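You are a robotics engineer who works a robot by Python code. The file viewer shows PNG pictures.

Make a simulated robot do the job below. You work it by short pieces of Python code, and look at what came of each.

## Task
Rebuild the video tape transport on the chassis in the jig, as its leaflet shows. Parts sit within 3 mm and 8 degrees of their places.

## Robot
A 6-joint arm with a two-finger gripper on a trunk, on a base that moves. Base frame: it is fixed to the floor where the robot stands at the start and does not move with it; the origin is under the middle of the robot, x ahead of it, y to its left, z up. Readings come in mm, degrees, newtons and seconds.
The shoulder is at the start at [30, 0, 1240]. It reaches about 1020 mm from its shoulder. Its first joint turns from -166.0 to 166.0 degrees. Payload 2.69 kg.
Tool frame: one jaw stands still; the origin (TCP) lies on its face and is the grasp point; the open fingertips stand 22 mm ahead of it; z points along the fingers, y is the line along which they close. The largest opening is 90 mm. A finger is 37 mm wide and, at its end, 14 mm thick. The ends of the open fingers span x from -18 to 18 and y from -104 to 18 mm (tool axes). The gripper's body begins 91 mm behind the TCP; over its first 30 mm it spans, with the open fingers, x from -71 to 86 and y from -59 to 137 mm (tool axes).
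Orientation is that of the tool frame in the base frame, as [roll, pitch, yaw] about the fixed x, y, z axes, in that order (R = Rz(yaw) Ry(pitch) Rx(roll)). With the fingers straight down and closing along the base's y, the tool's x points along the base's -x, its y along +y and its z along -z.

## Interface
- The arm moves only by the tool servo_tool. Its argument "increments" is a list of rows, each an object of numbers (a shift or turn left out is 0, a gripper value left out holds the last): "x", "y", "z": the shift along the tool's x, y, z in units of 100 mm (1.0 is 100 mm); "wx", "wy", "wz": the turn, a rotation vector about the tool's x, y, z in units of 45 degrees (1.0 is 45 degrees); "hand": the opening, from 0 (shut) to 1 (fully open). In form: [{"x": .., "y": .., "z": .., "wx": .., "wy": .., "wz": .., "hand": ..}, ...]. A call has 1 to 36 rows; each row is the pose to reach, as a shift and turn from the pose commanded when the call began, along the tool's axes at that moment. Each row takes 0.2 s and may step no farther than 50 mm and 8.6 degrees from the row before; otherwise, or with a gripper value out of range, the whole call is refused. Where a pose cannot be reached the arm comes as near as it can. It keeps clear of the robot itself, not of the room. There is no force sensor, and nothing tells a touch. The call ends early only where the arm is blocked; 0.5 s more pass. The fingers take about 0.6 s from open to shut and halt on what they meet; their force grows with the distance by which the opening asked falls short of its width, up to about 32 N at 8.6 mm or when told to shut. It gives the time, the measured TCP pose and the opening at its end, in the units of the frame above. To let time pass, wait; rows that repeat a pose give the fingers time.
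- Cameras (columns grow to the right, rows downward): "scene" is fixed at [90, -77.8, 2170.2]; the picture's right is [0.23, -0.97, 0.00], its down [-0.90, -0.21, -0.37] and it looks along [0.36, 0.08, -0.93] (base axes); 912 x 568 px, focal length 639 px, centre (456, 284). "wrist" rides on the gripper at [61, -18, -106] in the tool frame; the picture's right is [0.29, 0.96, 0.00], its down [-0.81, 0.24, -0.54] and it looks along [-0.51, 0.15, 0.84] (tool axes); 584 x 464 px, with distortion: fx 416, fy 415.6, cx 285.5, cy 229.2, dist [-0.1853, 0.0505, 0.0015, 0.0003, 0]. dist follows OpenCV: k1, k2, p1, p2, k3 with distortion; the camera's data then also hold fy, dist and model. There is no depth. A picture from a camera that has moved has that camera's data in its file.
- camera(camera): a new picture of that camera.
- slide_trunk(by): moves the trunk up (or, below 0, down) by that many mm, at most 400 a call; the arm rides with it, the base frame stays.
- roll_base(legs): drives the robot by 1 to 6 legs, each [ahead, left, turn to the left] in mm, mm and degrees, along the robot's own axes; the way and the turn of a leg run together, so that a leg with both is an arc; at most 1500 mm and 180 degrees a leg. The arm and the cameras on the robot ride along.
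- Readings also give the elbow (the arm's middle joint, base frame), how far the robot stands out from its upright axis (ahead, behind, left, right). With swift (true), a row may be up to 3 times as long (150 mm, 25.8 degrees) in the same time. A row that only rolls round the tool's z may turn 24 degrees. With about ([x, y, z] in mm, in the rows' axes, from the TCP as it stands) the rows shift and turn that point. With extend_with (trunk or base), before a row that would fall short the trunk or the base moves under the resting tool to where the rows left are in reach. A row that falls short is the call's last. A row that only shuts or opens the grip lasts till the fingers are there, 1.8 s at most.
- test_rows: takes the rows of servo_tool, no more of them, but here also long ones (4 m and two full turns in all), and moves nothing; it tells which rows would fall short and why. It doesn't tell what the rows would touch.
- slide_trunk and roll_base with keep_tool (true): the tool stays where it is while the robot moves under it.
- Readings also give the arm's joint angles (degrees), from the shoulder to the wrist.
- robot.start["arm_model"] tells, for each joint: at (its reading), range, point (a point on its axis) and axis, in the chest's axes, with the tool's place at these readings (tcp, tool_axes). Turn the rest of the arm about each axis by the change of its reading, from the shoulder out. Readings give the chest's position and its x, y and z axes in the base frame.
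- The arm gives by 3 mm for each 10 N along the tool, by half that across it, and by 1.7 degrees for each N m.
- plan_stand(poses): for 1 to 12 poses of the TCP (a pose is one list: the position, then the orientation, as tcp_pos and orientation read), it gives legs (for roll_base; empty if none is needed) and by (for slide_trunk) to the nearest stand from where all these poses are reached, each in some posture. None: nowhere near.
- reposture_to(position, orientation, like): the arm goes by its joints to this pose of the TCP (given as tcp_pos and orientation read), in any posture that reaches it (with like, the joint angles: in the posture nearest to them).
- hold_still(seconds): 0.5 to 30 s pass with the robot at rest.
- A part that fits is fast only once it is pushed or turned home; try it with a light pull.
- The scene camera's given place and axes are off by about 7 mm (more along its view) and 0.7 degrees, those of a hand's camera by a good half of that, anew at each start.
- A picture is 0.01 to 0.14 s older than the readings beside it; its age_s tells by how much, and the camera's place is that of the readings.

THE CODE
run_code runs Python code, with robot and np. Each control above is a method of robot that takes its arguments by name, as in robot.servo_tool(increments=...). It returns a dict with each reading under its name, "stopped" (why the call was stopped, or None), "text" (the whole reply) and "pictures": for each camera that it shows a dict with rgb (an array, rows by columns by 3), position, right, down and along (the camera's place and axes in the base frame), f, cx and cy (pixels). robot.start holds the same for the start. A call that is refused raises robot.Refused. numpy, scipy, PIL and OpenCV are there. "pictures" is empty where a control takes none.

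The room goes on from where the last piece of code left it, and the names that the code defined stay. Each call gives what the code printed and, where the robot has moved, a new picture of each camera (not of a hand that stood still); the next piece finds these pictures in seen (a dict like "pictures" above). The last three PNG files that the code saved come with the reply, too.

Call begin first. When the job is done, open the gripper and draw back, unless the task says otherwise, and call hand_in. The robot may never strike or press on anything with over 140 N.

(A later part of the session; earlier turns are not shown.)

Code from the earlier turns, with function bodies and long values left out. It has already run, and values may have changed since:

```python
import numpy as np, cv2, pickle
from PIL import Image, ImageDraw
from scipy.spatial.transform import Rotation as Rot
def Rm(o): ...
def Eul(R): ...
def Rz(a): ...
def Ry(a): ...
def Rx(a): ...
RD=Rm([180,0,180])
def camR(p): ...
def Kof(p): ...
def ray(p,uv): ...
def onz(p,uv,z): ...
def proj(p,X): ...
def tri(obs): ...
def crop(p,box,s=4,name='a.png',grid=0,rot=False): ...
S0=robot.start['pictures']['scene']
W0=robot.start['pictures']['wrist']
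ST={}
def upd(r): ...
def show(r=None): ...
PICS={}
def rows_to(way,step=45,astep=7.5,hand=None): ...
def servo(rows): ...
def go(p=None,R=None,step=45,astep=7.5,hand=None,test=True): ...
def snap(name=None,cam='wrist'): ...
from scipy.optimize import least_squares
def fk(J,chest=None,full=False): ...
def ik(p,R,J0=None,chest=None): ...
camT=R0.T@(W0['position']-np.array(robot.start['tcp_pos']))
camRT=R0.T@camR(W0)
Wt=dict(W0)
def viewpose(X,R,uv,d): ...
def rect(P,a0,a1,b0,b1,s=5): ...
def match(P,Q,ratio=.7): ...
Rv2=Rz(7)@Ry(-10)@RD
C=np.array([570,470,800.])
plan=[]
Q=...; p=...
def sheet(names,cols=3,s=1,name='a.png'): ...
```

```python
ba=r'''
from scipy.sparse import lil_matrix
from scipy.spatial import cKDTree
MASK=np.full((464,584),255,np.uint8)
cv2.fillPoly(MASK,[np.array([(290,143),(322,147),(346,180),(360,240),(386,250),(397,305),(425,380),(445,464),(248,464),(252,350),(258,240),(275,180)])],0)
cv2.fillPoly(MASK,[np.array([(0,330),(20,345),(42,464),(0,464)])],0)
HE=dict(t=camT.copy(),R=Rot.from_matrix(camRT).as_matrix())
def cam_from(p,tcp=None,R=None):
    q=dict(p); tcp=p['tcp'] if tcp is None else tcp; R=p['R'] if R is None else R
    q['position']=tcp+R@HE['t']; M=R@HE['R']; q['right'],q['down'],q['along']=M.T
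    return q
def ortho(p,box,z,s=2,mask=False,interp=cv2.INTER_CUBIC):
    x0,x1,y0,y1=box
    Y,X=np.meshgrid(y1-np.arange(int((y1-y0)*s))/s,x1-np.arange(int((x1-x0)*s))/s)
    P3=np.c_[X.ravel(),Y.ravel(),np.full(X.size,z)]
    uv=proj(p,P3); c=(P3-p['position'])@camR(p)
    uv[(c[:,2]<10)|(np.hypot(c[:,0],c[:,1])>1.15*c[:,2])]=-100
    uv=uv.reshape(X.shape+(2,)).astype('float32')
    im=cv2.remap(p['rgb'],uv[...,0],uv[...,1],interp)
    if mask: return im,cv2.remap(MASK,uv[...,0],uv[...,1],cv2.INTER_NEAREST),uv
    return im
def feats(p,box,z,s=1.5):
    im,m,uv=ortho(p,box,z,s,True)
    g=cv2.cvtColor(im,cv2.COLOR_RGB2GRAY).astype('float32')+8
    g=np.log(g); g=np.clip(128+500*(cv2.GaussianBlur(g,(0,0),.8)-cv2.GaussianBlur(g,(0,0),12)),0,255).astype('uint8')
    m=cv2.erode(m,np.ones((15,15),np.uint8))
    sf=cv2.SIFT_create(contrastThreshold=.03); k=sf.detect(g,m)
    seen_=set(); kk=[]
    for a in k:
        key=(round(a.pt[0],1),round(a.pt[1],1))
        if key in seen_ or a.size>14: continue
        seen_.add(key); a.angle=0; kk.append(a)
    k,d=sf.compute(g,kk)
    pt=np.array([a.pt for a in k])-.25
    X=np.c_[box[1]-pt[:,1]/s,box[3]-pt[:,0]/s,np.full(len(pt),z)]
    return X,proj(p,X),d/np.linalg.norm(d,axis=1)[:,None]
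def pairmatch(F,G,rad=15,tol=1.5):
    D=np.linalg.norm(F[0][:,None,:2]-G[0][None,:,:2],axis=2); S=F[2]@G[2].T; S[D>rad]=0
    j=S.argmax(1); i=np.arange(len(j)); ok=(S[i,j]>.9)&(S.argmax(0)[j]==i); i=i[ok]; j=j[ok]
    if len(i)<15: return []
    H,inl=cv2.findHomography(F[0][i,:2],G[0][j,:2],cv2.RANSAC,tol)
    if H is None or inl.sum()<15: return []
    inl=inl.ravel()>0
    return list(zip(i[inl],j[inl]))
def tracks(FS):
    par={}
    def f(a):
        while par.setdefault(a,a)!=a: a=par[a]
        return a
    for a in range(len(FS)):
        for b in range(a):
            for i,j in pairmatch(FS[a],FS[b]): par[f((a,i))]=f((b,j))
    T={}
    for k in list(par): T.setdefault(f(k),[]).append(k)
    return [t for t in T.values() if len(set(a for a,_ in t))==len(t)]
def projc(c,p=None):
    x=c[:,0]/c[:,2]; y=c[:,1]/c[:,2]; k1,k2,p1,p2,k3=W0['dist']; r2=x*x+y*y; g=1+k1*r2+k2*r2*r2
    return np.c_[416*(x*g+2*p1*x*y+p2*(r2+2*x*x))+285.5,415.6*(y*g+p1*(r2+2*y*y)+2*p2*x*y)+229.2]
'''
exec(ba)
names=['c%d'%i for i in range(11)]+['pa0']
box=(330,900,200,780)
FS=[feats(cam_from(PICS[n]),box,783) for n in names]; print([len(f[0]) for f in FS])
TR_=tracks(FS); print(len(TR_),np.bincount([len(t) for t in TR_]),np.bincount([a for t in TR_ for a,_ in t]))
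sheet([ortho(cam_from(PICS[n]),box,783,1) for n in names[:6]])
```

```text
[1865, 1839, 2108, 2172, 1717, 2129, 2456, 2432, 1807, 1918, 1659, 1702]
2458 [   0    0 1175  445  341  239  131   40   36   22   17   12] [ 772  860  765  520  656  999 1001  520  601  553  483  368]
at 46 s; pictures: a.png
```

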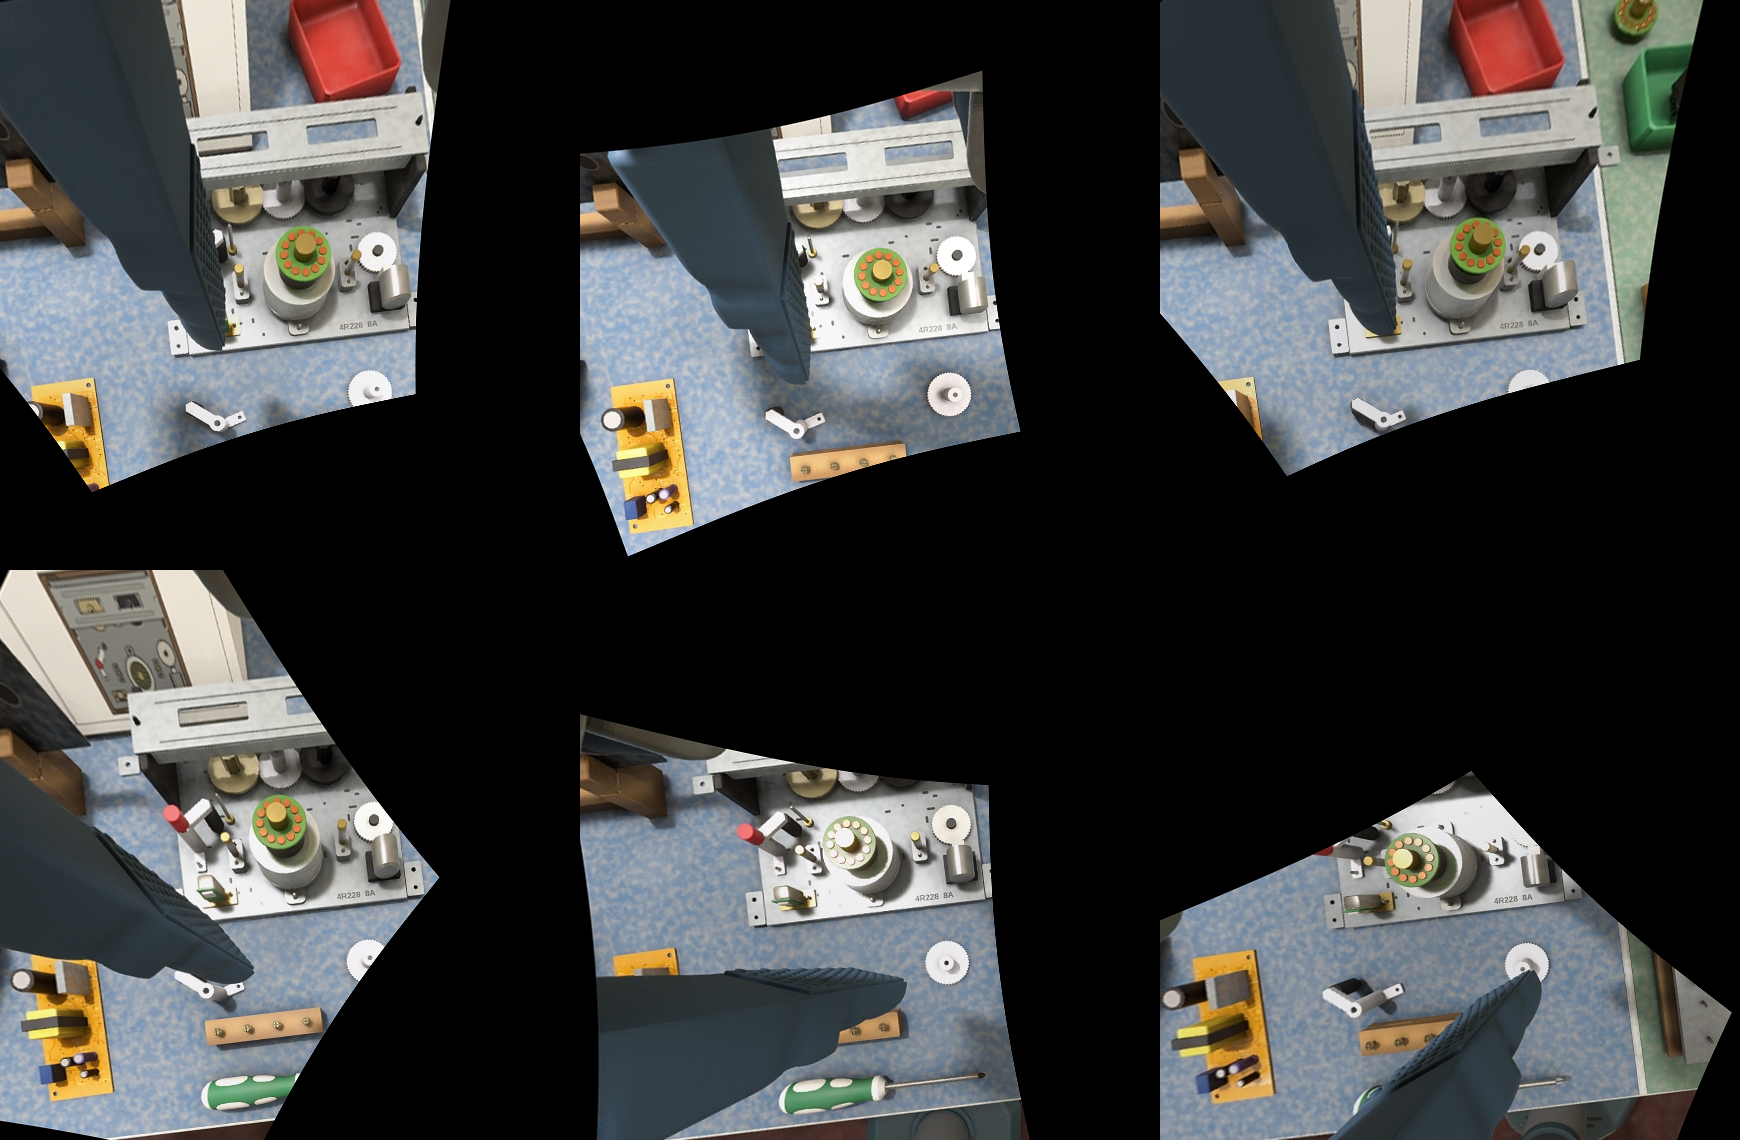

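```python
ba2=r'''
def rayc(uv):
    n=cv2.undistortPointsIter(np.array(uv,float).reshape(-1,1,2),Kof(W0),np.array(W0['dist'],float),None,None,(3,100,1e-9)).reshape(-1,2)
    return np.c_[n,np.ones(len(n))]
def bundle(names,FS,TR,z0,sp=.7,sr=.15,fit_he=True,tilt=True,verbose=True):
    ob=np.array([(k,a,i) for k,t in enumerate(TR) for a,i in t]); ti=ob[:,0]; vi=ob[:,1]
    rc=rayc([FS[a][1][i] for _,a,i in ob]); N=len(names)
    Ps=np.array([PICS[n]['tcp'] for n in names]); Rs=np.array([PICS[n]['R'] for n in names]); c0=Ps.mean(0)
    def cams(x):
        d=x[9:].reshape(N,6); R=Rot.from_rotvec(np.radians(d[:,3:])).as_matrix()@Rs; P=Ps+d[:,:3]
        t=HE['t']+x[:3]; M=HE['R']@Rot.from_rotvec(np.radians(x[3:6])).as_matrix()
        return P+R@t,R@M,t,M
    w=np.ones(len(ob))
    def err(x):
        o,M,_,_=cams(x); v=np.einsum('nij,nj->ni',M[vi],rc); o=o[vi]
        n=np.array([np.radians(x[7]),np.radians(x[8]),1]); q=np.array([c0[0],c0[1],z0+x[6]])
        l=((q-o)@n)/(v@n); X=o+v*l[:,None]
        ww=(416/l)**2*w*np.abs(v[:,2]/np.linalg.norm(v,axis=1))
        m=np.stack([np.bincount(ti,ww*X[:,j])/np.bincount(ti,ww) for j in range(3)],1)
        c=np.einsum('nji,nj->ni',M[vi],m[ti]-o)
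        return 416*(c[:,:2]/c[:,2:]-rc[:,:2]),m
    def f(x):
        d=x[9:].reshape(N,6)
        return np.r_[(err(x)[0]*np.sqrt(w)[:,None]).ravel()/.5,(d[:,:3]/sp).ravel(),(d[:,3:]/sr).ravel(),x[:3]/(4 if fit_he else 1e-3),x[3:6]/(.5 if fit_he else 1e-4),x[7:9]/(.3 if tilt else 1e-4)]
    x=np.zeros(9+6*N)
    for it in range(4):
        s=least_squares(f,x,method='lm'); x=s.x; e=np.linalg.norm(err(x)[0],axis=1); w=1/(1+(e/.5)**2)**2*4/3
    cov=np.linalg.inv(s.jac.T@s.jac)
    if verbose:
        print('med err px',np.median(e),'HE',x[:6],'+-',np.sqrt(np.diag(cov))[:6],'plane',z0+x[6],x[7:9],np.sqrt(np.diag(cov))[6:9]); print(x[9:].reshape(N,6))
    return x,cams(x),err(x)[1],e,ob
'''
exec(ba2)
x,cm,XM,e,ob=bundle(names,FS,TR_,783)
print(cm[2])
```

```text
med err px 0.14536058694801324 HE [ 4.1   2.41 -5.19 -0.12 -0.19 -0.36] +- [0.44 0.39 1.26 0.05 0.09 0.12] plane 782.1701524209794 [0.04 0.07] [1.16 0.05 0.05]
[[-0.04  0.24 -0.61  0.07 -0.03 -0.07]
 [ 0.18 -0.1  -0.87 -0.06 -0.04  0.07]
 [-0.28  0.01  0.43 -0.02 -0.05 -0.03]
 [-0.79  0.25  0.08 -0.02  0.04  0.03]
 [-0.04 -0.95  0.71  0.07  0.07 -0.07]
 [ 0.2   0.37 -0.97 -0.02  0.02 -0.19]
 [ 0.19  0.08 -0.27  0.01 -0.17  0.04]
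 [-0.2  -0.65  0.35 -0.03 -0.02  0.29]
 [-0.15 -0.39  0.59 -0.05  0.03  0.07]
 [ 0.03  0.43  0.68 -0.04 -0.1   0.1 ]
 [ 0.3   0.29 -0.34 -0.07  0.1  -0.24]
 [ 0.58  0.41  0.22  0.05  0.2  -0.01]]
[  65.89  -16.1  -111.31]
at 46 s; pictures: none, as the robot has not moved
```

```python
HE['t'],HE['R']=cm[2],cm[3]; Wt['position']=HE['t']; Wt['right'],Wt['down'],Wt['along']=HE['R'].T; camT=HE['t']
go([500,420,1150],RD)
pS=S0['position']+560*S0['along']+[0,20,0]
zt=np.array([0.45,-0.89,0]); xt=S0['along'].copy(); zt-=xt*(zt@xt); zt/=np.linalg.norm(zt); RS=np.c_[xt,np.cross(zt,xt),zt]
print(pS,Eul(RS),ik(pS,RS,[50,0,0,100,0,-30,0]))
way=[(np.array([520,250,1400.]),Rz(-25)@Ry(-35)@RD),(pS,RS)]
print(robot.test_rows(increments=rows_to(way))['text'])
for p,R in way: print(ik(p,R))
```

```text
[ 290.31  -10.31 1649.4 ] [77.43 68.43 13.34] (array([ 49.15, -12.37,   0.  , 110.63,  50.08, -19.72, -28.43]), np.float64(5.662006257239527e-12))
every row is in reach
(array([18.72,  4.26,  0.  , 98.9 , -4.62, 42.06,  8.01]), np.float64(6.330440576736569e-12))
(array([ 49.15, -12.37,   0.  , 110.63,  50.08, -19.72, -28.43]), np.float64(7.853708200319462e-13))
at 47 s; pictures: scene, wrist
```

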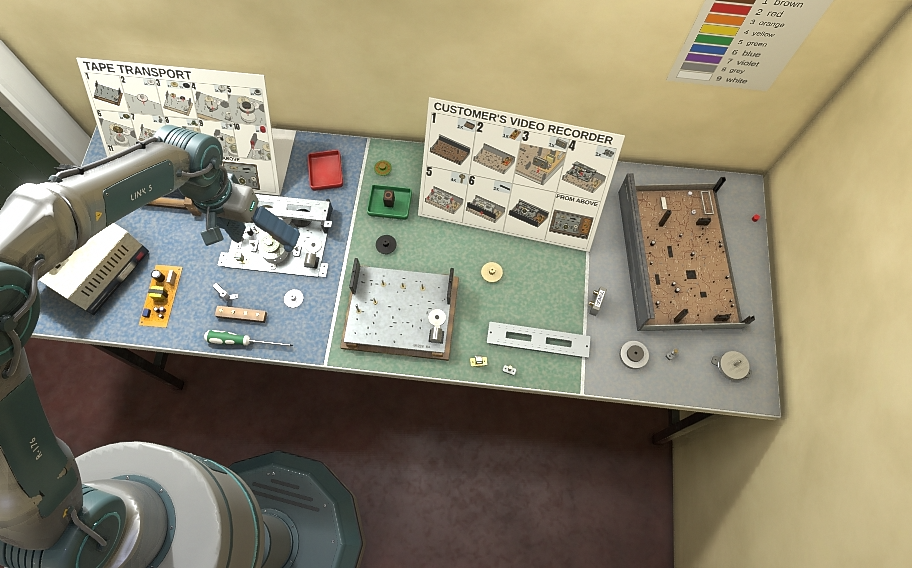

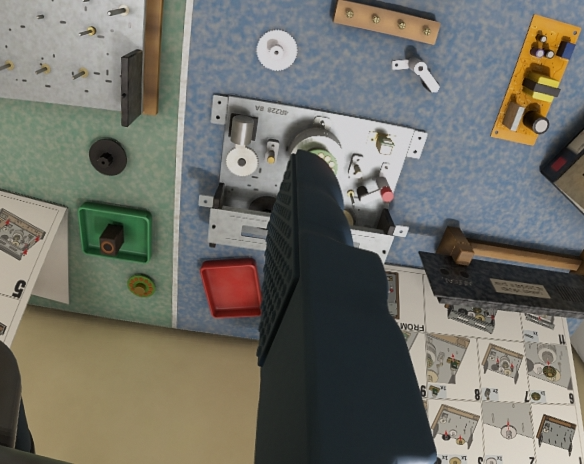

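```python
zt=np.array([0.3,-0.93,-0.12]); zt/=np.linalg.norm(zt); xt=S0['along'].copy(); xt-=zt*(zt@xt); xt/=np.linalg.norm(xt); RS=np.c_[xt,np.cross(zt,xt),zt]
pS=np.array([330,-90,1640.]); print(ik(pS,RS))
go(*way[0]); go(pS,RS); show()
def hand(w,n=3):
    return servo([{'hand':float(w/90)}]*n)
ims=[]
for w in (90,45,20,0):
    hand(w); show(); G=snap('g%d'%w,'scene'); snap('gw%d'%w)
    u,v=proj(G,ST['p']).astype(int); ims.append(np.array(crop(G,(u-240,v-140,u+80,v+160),2.5,None)))
sheet(ims,2); sheet(['gw90','gw45','gw20','gw0'],2,1.3,'b.png')
```

```text
(array([ 48.23,   1.38,   0.  ,  90.98, -77.65,  23.51, 101.36]), np.float64(1.1645963802057924e-12))
tcp [331.3, -91.7, 1638.9] ori [109.5, 67.3, 35.8] w 89.9 J [47.9, 1.0, 0.0, 91.1, -76.6, 23.9, 100.1] stopped None
tcp [332.3, -90.9, 1640.1] ori [109.1, 67.4, 35.5] w 89.9 J [47.9, 1.2, 0.0, 90.9, -77.2, 24.0, 100.7] stopped None
tcp [330.2, -90.9, 1638.9] ori [109.1, 66.9, 35.5] w 44.8 J [47.9, 1.0, 0.0, 91.0, -76.7, 24.0, 100.6] stopped None
tcp [330.7, -90.8, 1640.0] ori [109.2, 67.0, 35.5] w 19.5 J [47.8, 1.1, 0.0, 90.9, -76.4, 24.1, 100.3] stopped None
tcp [330.9, -90.7, 1640.2] ori [108.1, 67.2, 34.7] w 0.0 J [47.8, 1.1, 0.0, 91.1, -78.0, 24.0, 101.7] stopped None
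at 57 s; pictures: scene, wrist, a.png, b.png
```

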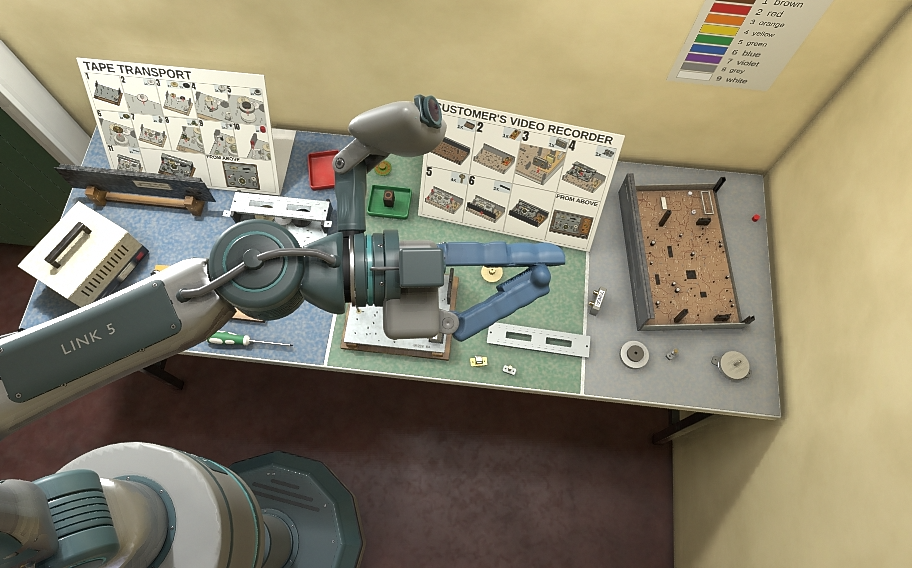

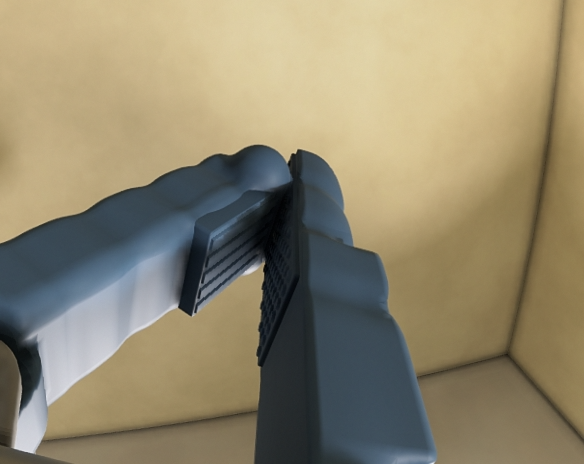

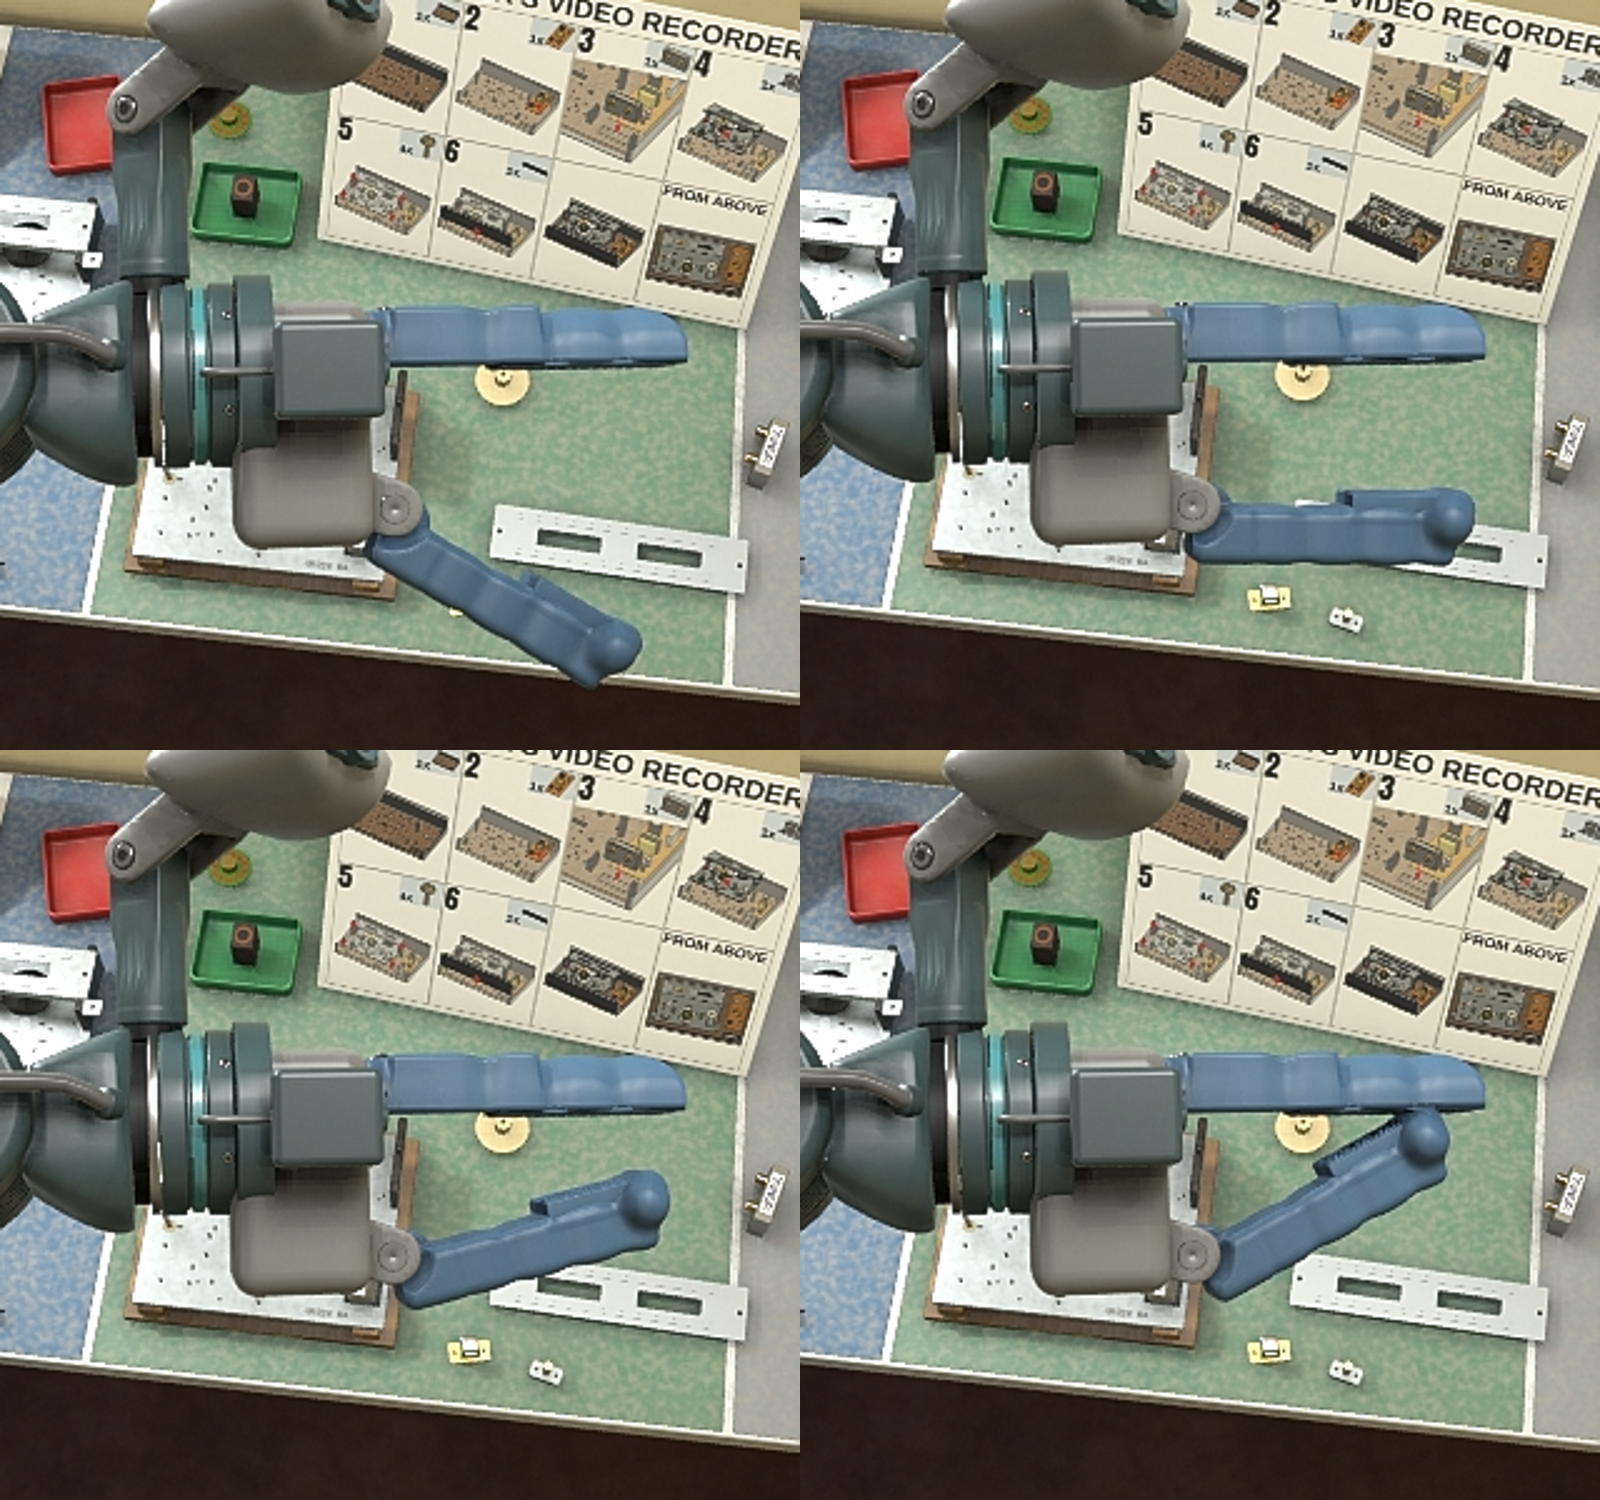

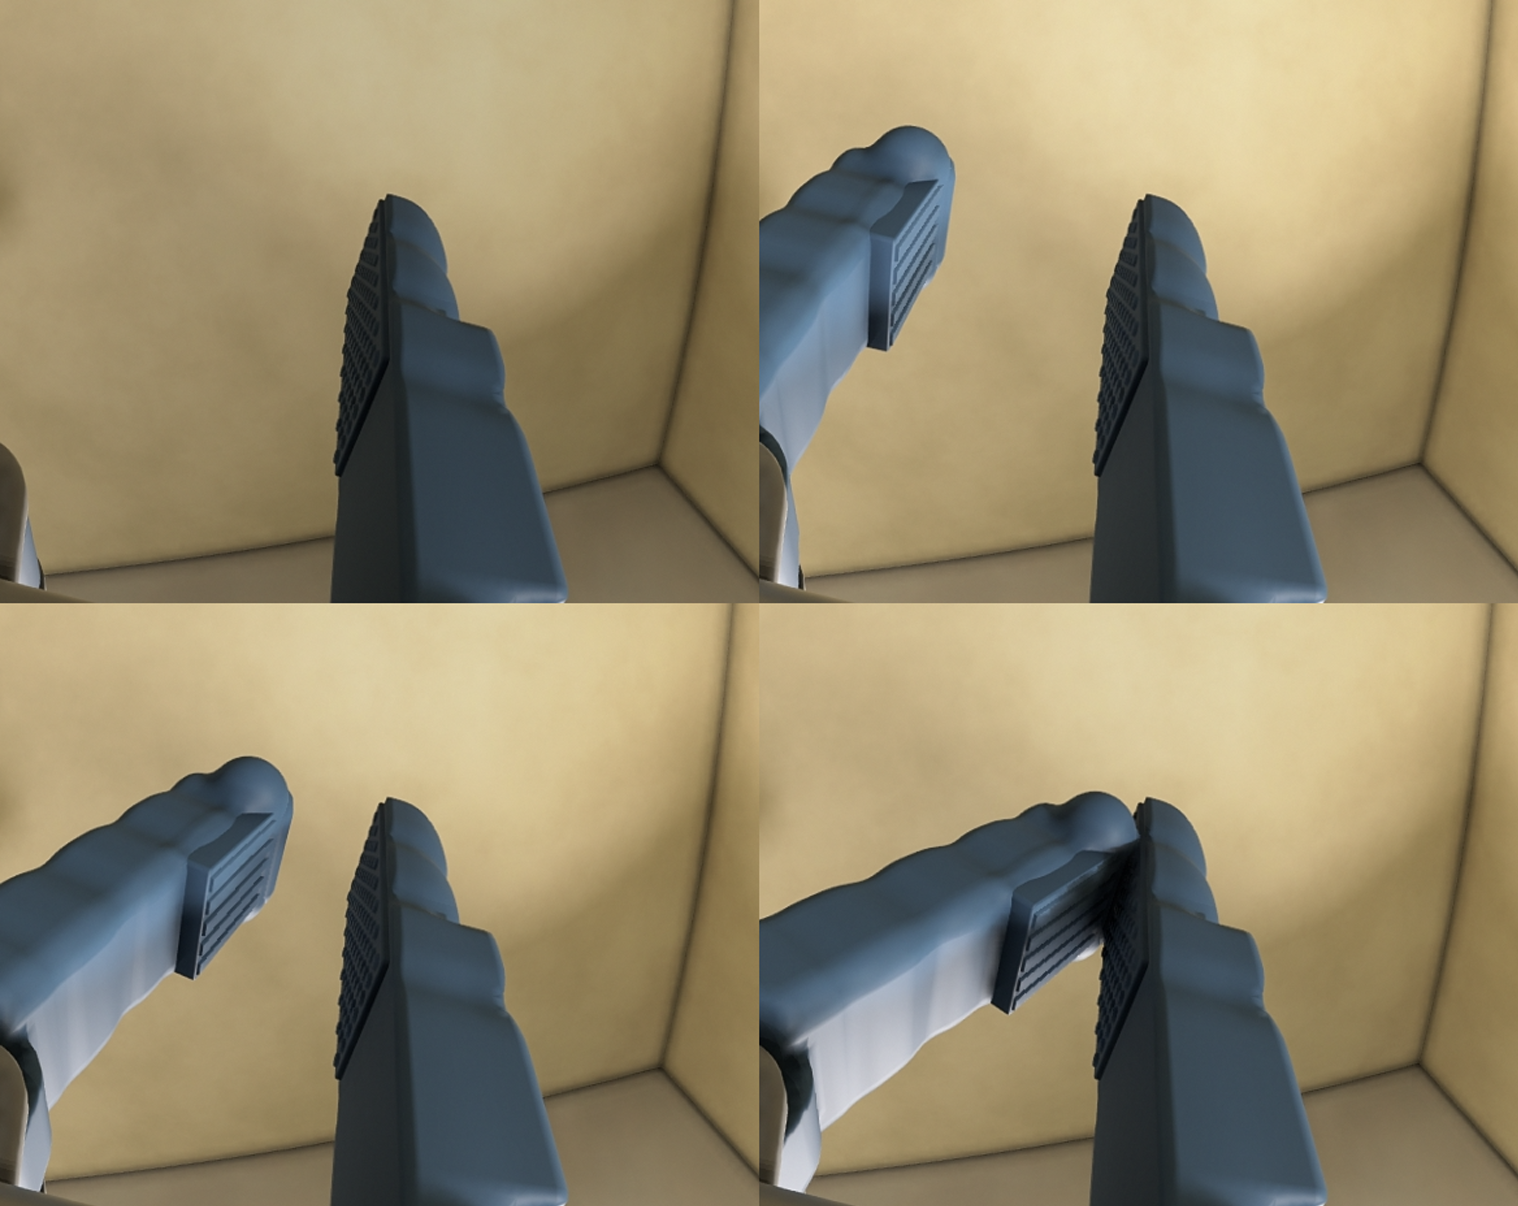

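```python
pS2=S0['position']+330*S0['along']+[0,-10,0]; print(ik(pS2,RS))
go(pS2,RS); show()
def toolview(G,axis,off,lim,s=8):
    a0,a1,b0,b1=lim
    A,B=np.meshgrid(np.arange(a0,a1,1/s),np.arange(b0,b1,1/s))
    T=np.c_[np.full(A.size,off),A.ravel(),B.ravel()] if axis=='x' else np.c_[A.ravel(),np.full(A.size,off),B.ravel()]
    uv=proj(G,G['tcp']+T@G['R'].T).reshape(A.shape+(2,)).astype('float32')
    im=cv2.remap(G['rgb'],uv[...,0],uv[...,1],cv2.INTER_CUBIC).copy()
    for a in range(int(np.ceil(a0/10))*10,a1,10):
        cv2.putText(im,str(a),(int((a-a0)*s),12),0,.4,(255,0,0))
        for b in range(int(np.ceil(b0/10))*10,b1,10):
            cv2.drawMarker(im,(int((a-a0)*s),int((b-b0)*s)),(255,0,0),0,5); cv2.putText(im,str(b),(0,int((b-b0)*s)),0,.4,(255,0,0))
    return im
ims=[]
for w in (0,12,30,60):
    hand(w); G=snap('h%d'%w,'scene'); snap('gw%d'%w); print(ST['w'])
    ims.append(toolview(G,'x',0,(-90,30,-50,35),6))
sheet(ims,2)
print(G['R'].T@(G['position']-G['tcp']))
```

```text
(array([ 60.41,   0.89,   0.  ,  54.04, -15.95,  43.34,  34.79]), np.float64(2.4221420586024984e-13))
tcp [209.7, -63.0, 1862.7] ori [109.0, 67.1, 35.5] w 0.0 J [60.5, 0.8, 0.0, 54.0, -15.7, 43.6, 34.7] stopped None
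0.0
12.0
30.0
60.3
[-325.03    0.8   -59.01]
at 63 s; pictures: scene, wrist, a.png
```

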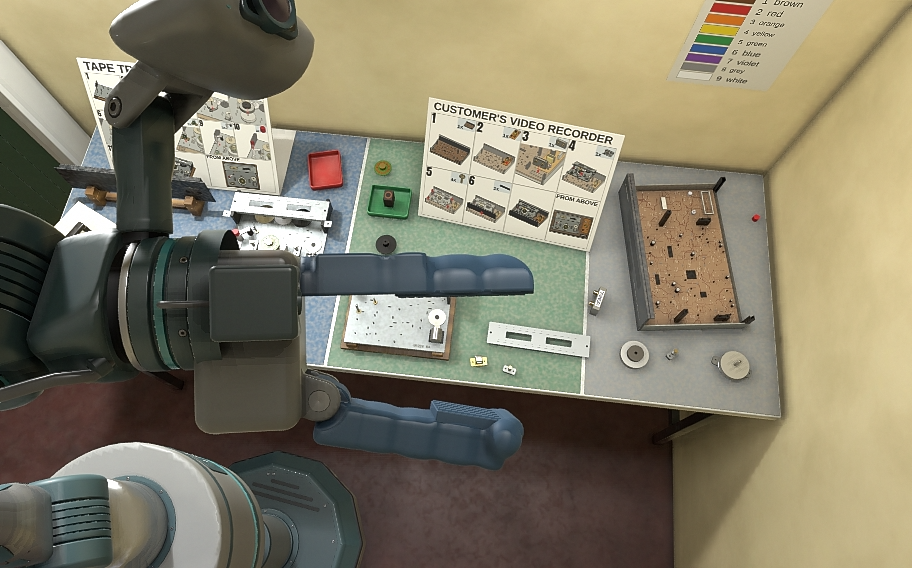

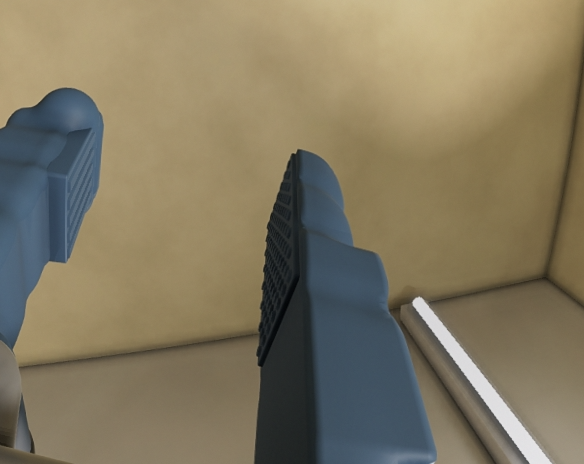

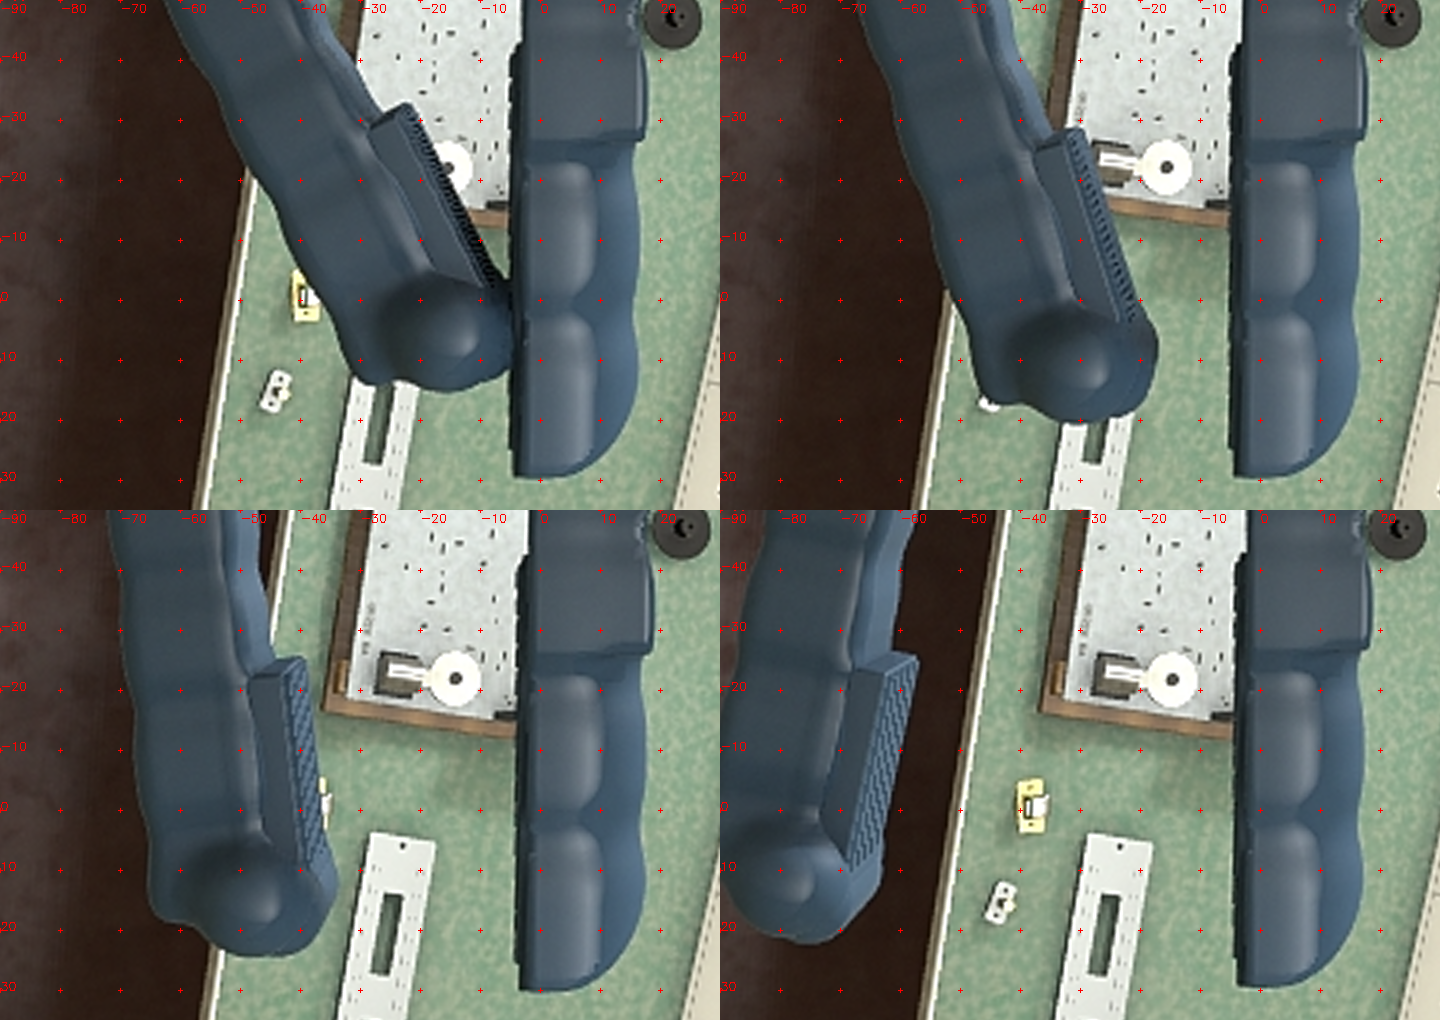

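```python
ims=[]
R2=RS@Rz(-90); print(R2[:,1],ik(pS2,R2))
go(pS2,R2)
for w in (0,90):
    hand(w); G=snap('k%d'%w,'scene'); ims.append(toolview(G,'y',-9 if w==0 else 0,(-45,45,-60,35),7))
go(pS2,RS@Rz(-40)); hand(20); G=snap('k20','scene'); u,v=proj(G,ST['p']).astype(int); crop(G,(u-160,v-100,u+100,v+160),4,'b.png')
sheet(ims,2)
```

```text
[ 0.32  0.22 -0.92] (array([ 60.26,   0.75,   0.  ,  54.56, -16.28,  43.03, -54.9 ]), np.float64(2.9528515925387103e-13))
at 72 s; pictures: scene, wrist, b.png, a.png
```

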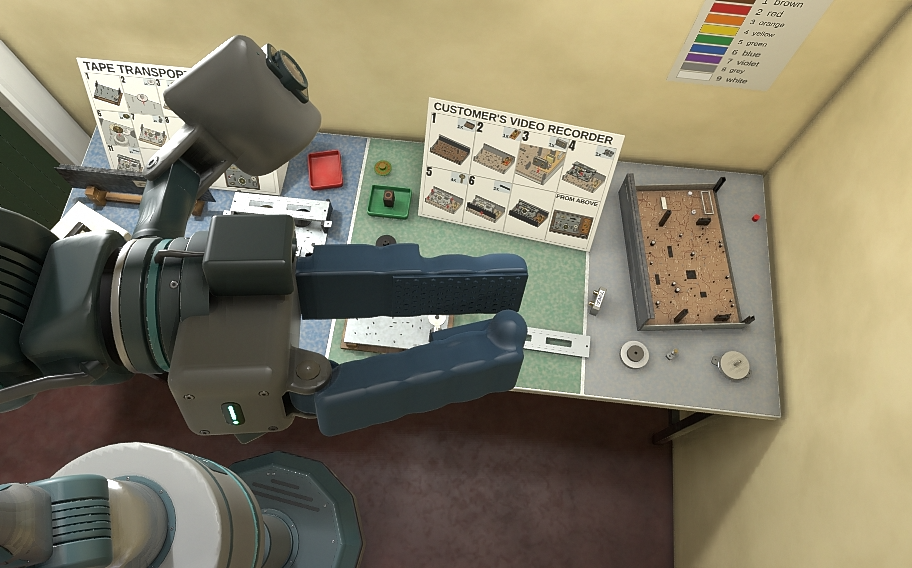

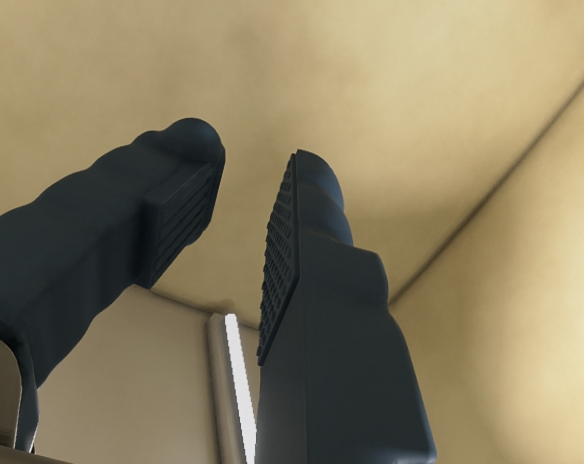

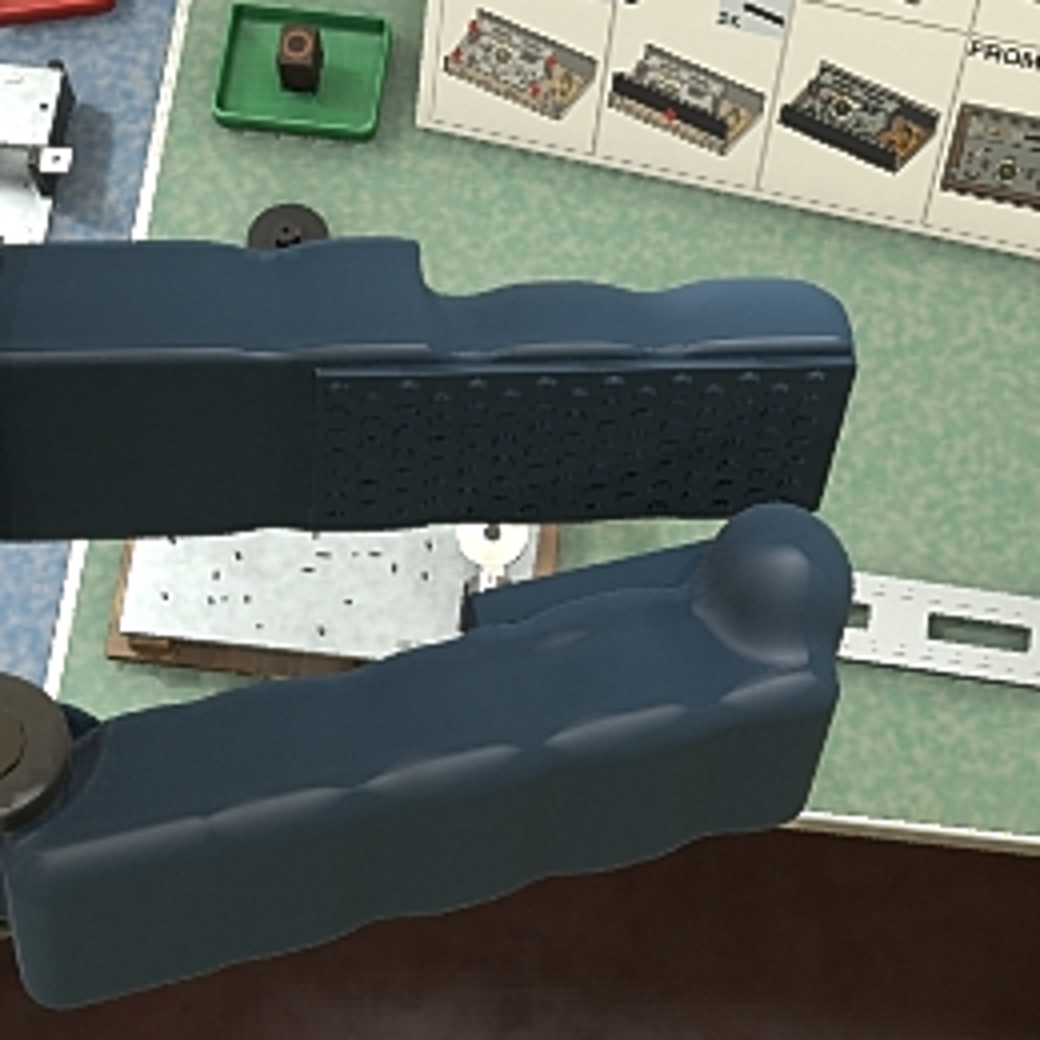

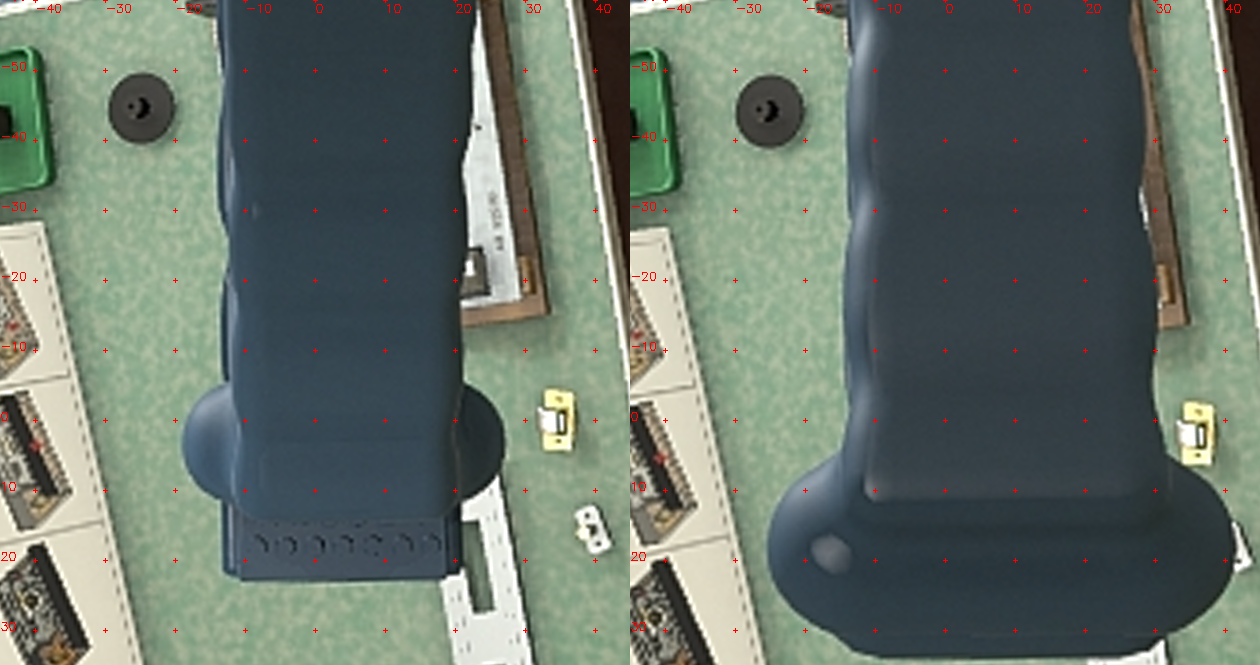

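```python
go(pS,RS,hand=1); go(*way[0]); go([450,250,1100],RD); show()
for n,o,M in zip(names,cm[0],cm[1]):
    p=PICS[n]; p['position']=o; p['right'],p['down'],p['along']=M.T
def zc(w): return -79+np.sqrt(88.3**2-(39-w)**2)
def around(p,X,half,s,draw=None,grid=0):
    p=PICS[p] if isinstance(p,str) else p
    u,v=np.round(proj(p,X)).astype(int); I=crop(p,(u-half,v-half,u+half,v+half),s,None,grid); a=np.array(I)
    if draw is not None:
        for k,c in enumerate(draw):
            q=(np.atleast_2d(proj(p,c))-[u-half,v-half]+.5)*s
            if len(q)==1: cv2.drawMarker(a,tuple(int(round(t-.5)) for t in q[0]),(255,0,0),0,7)
            else:
                for t in q: cv2.circle(a,(int(t[0]),int(t[1])),1,(255,0,0),-1)
    return a
def circ(c,r,n=40,R=np.eye(3)):
    t=np.linspace(0,2*np.pi,n,endpoint=False); return np.array(c,float)+np.c_[r*np.cos(t),r*np.sin(t),0*t]@R.T
sheet([around(n,[505,407,790],50,5,grid=10) for n in ['c1','c4','c7','c8','c9','c10']])
```

```text
tcp [446.3, 245.4, 1098.3] ori [179.8, 0.2, -179.7] w 90.0 J [23.2, 27.4, 0.0, 108.8, 0.4, 43.5, -24.4] stopped None
at 79 s; pictures: scene, wrist, a.png
```

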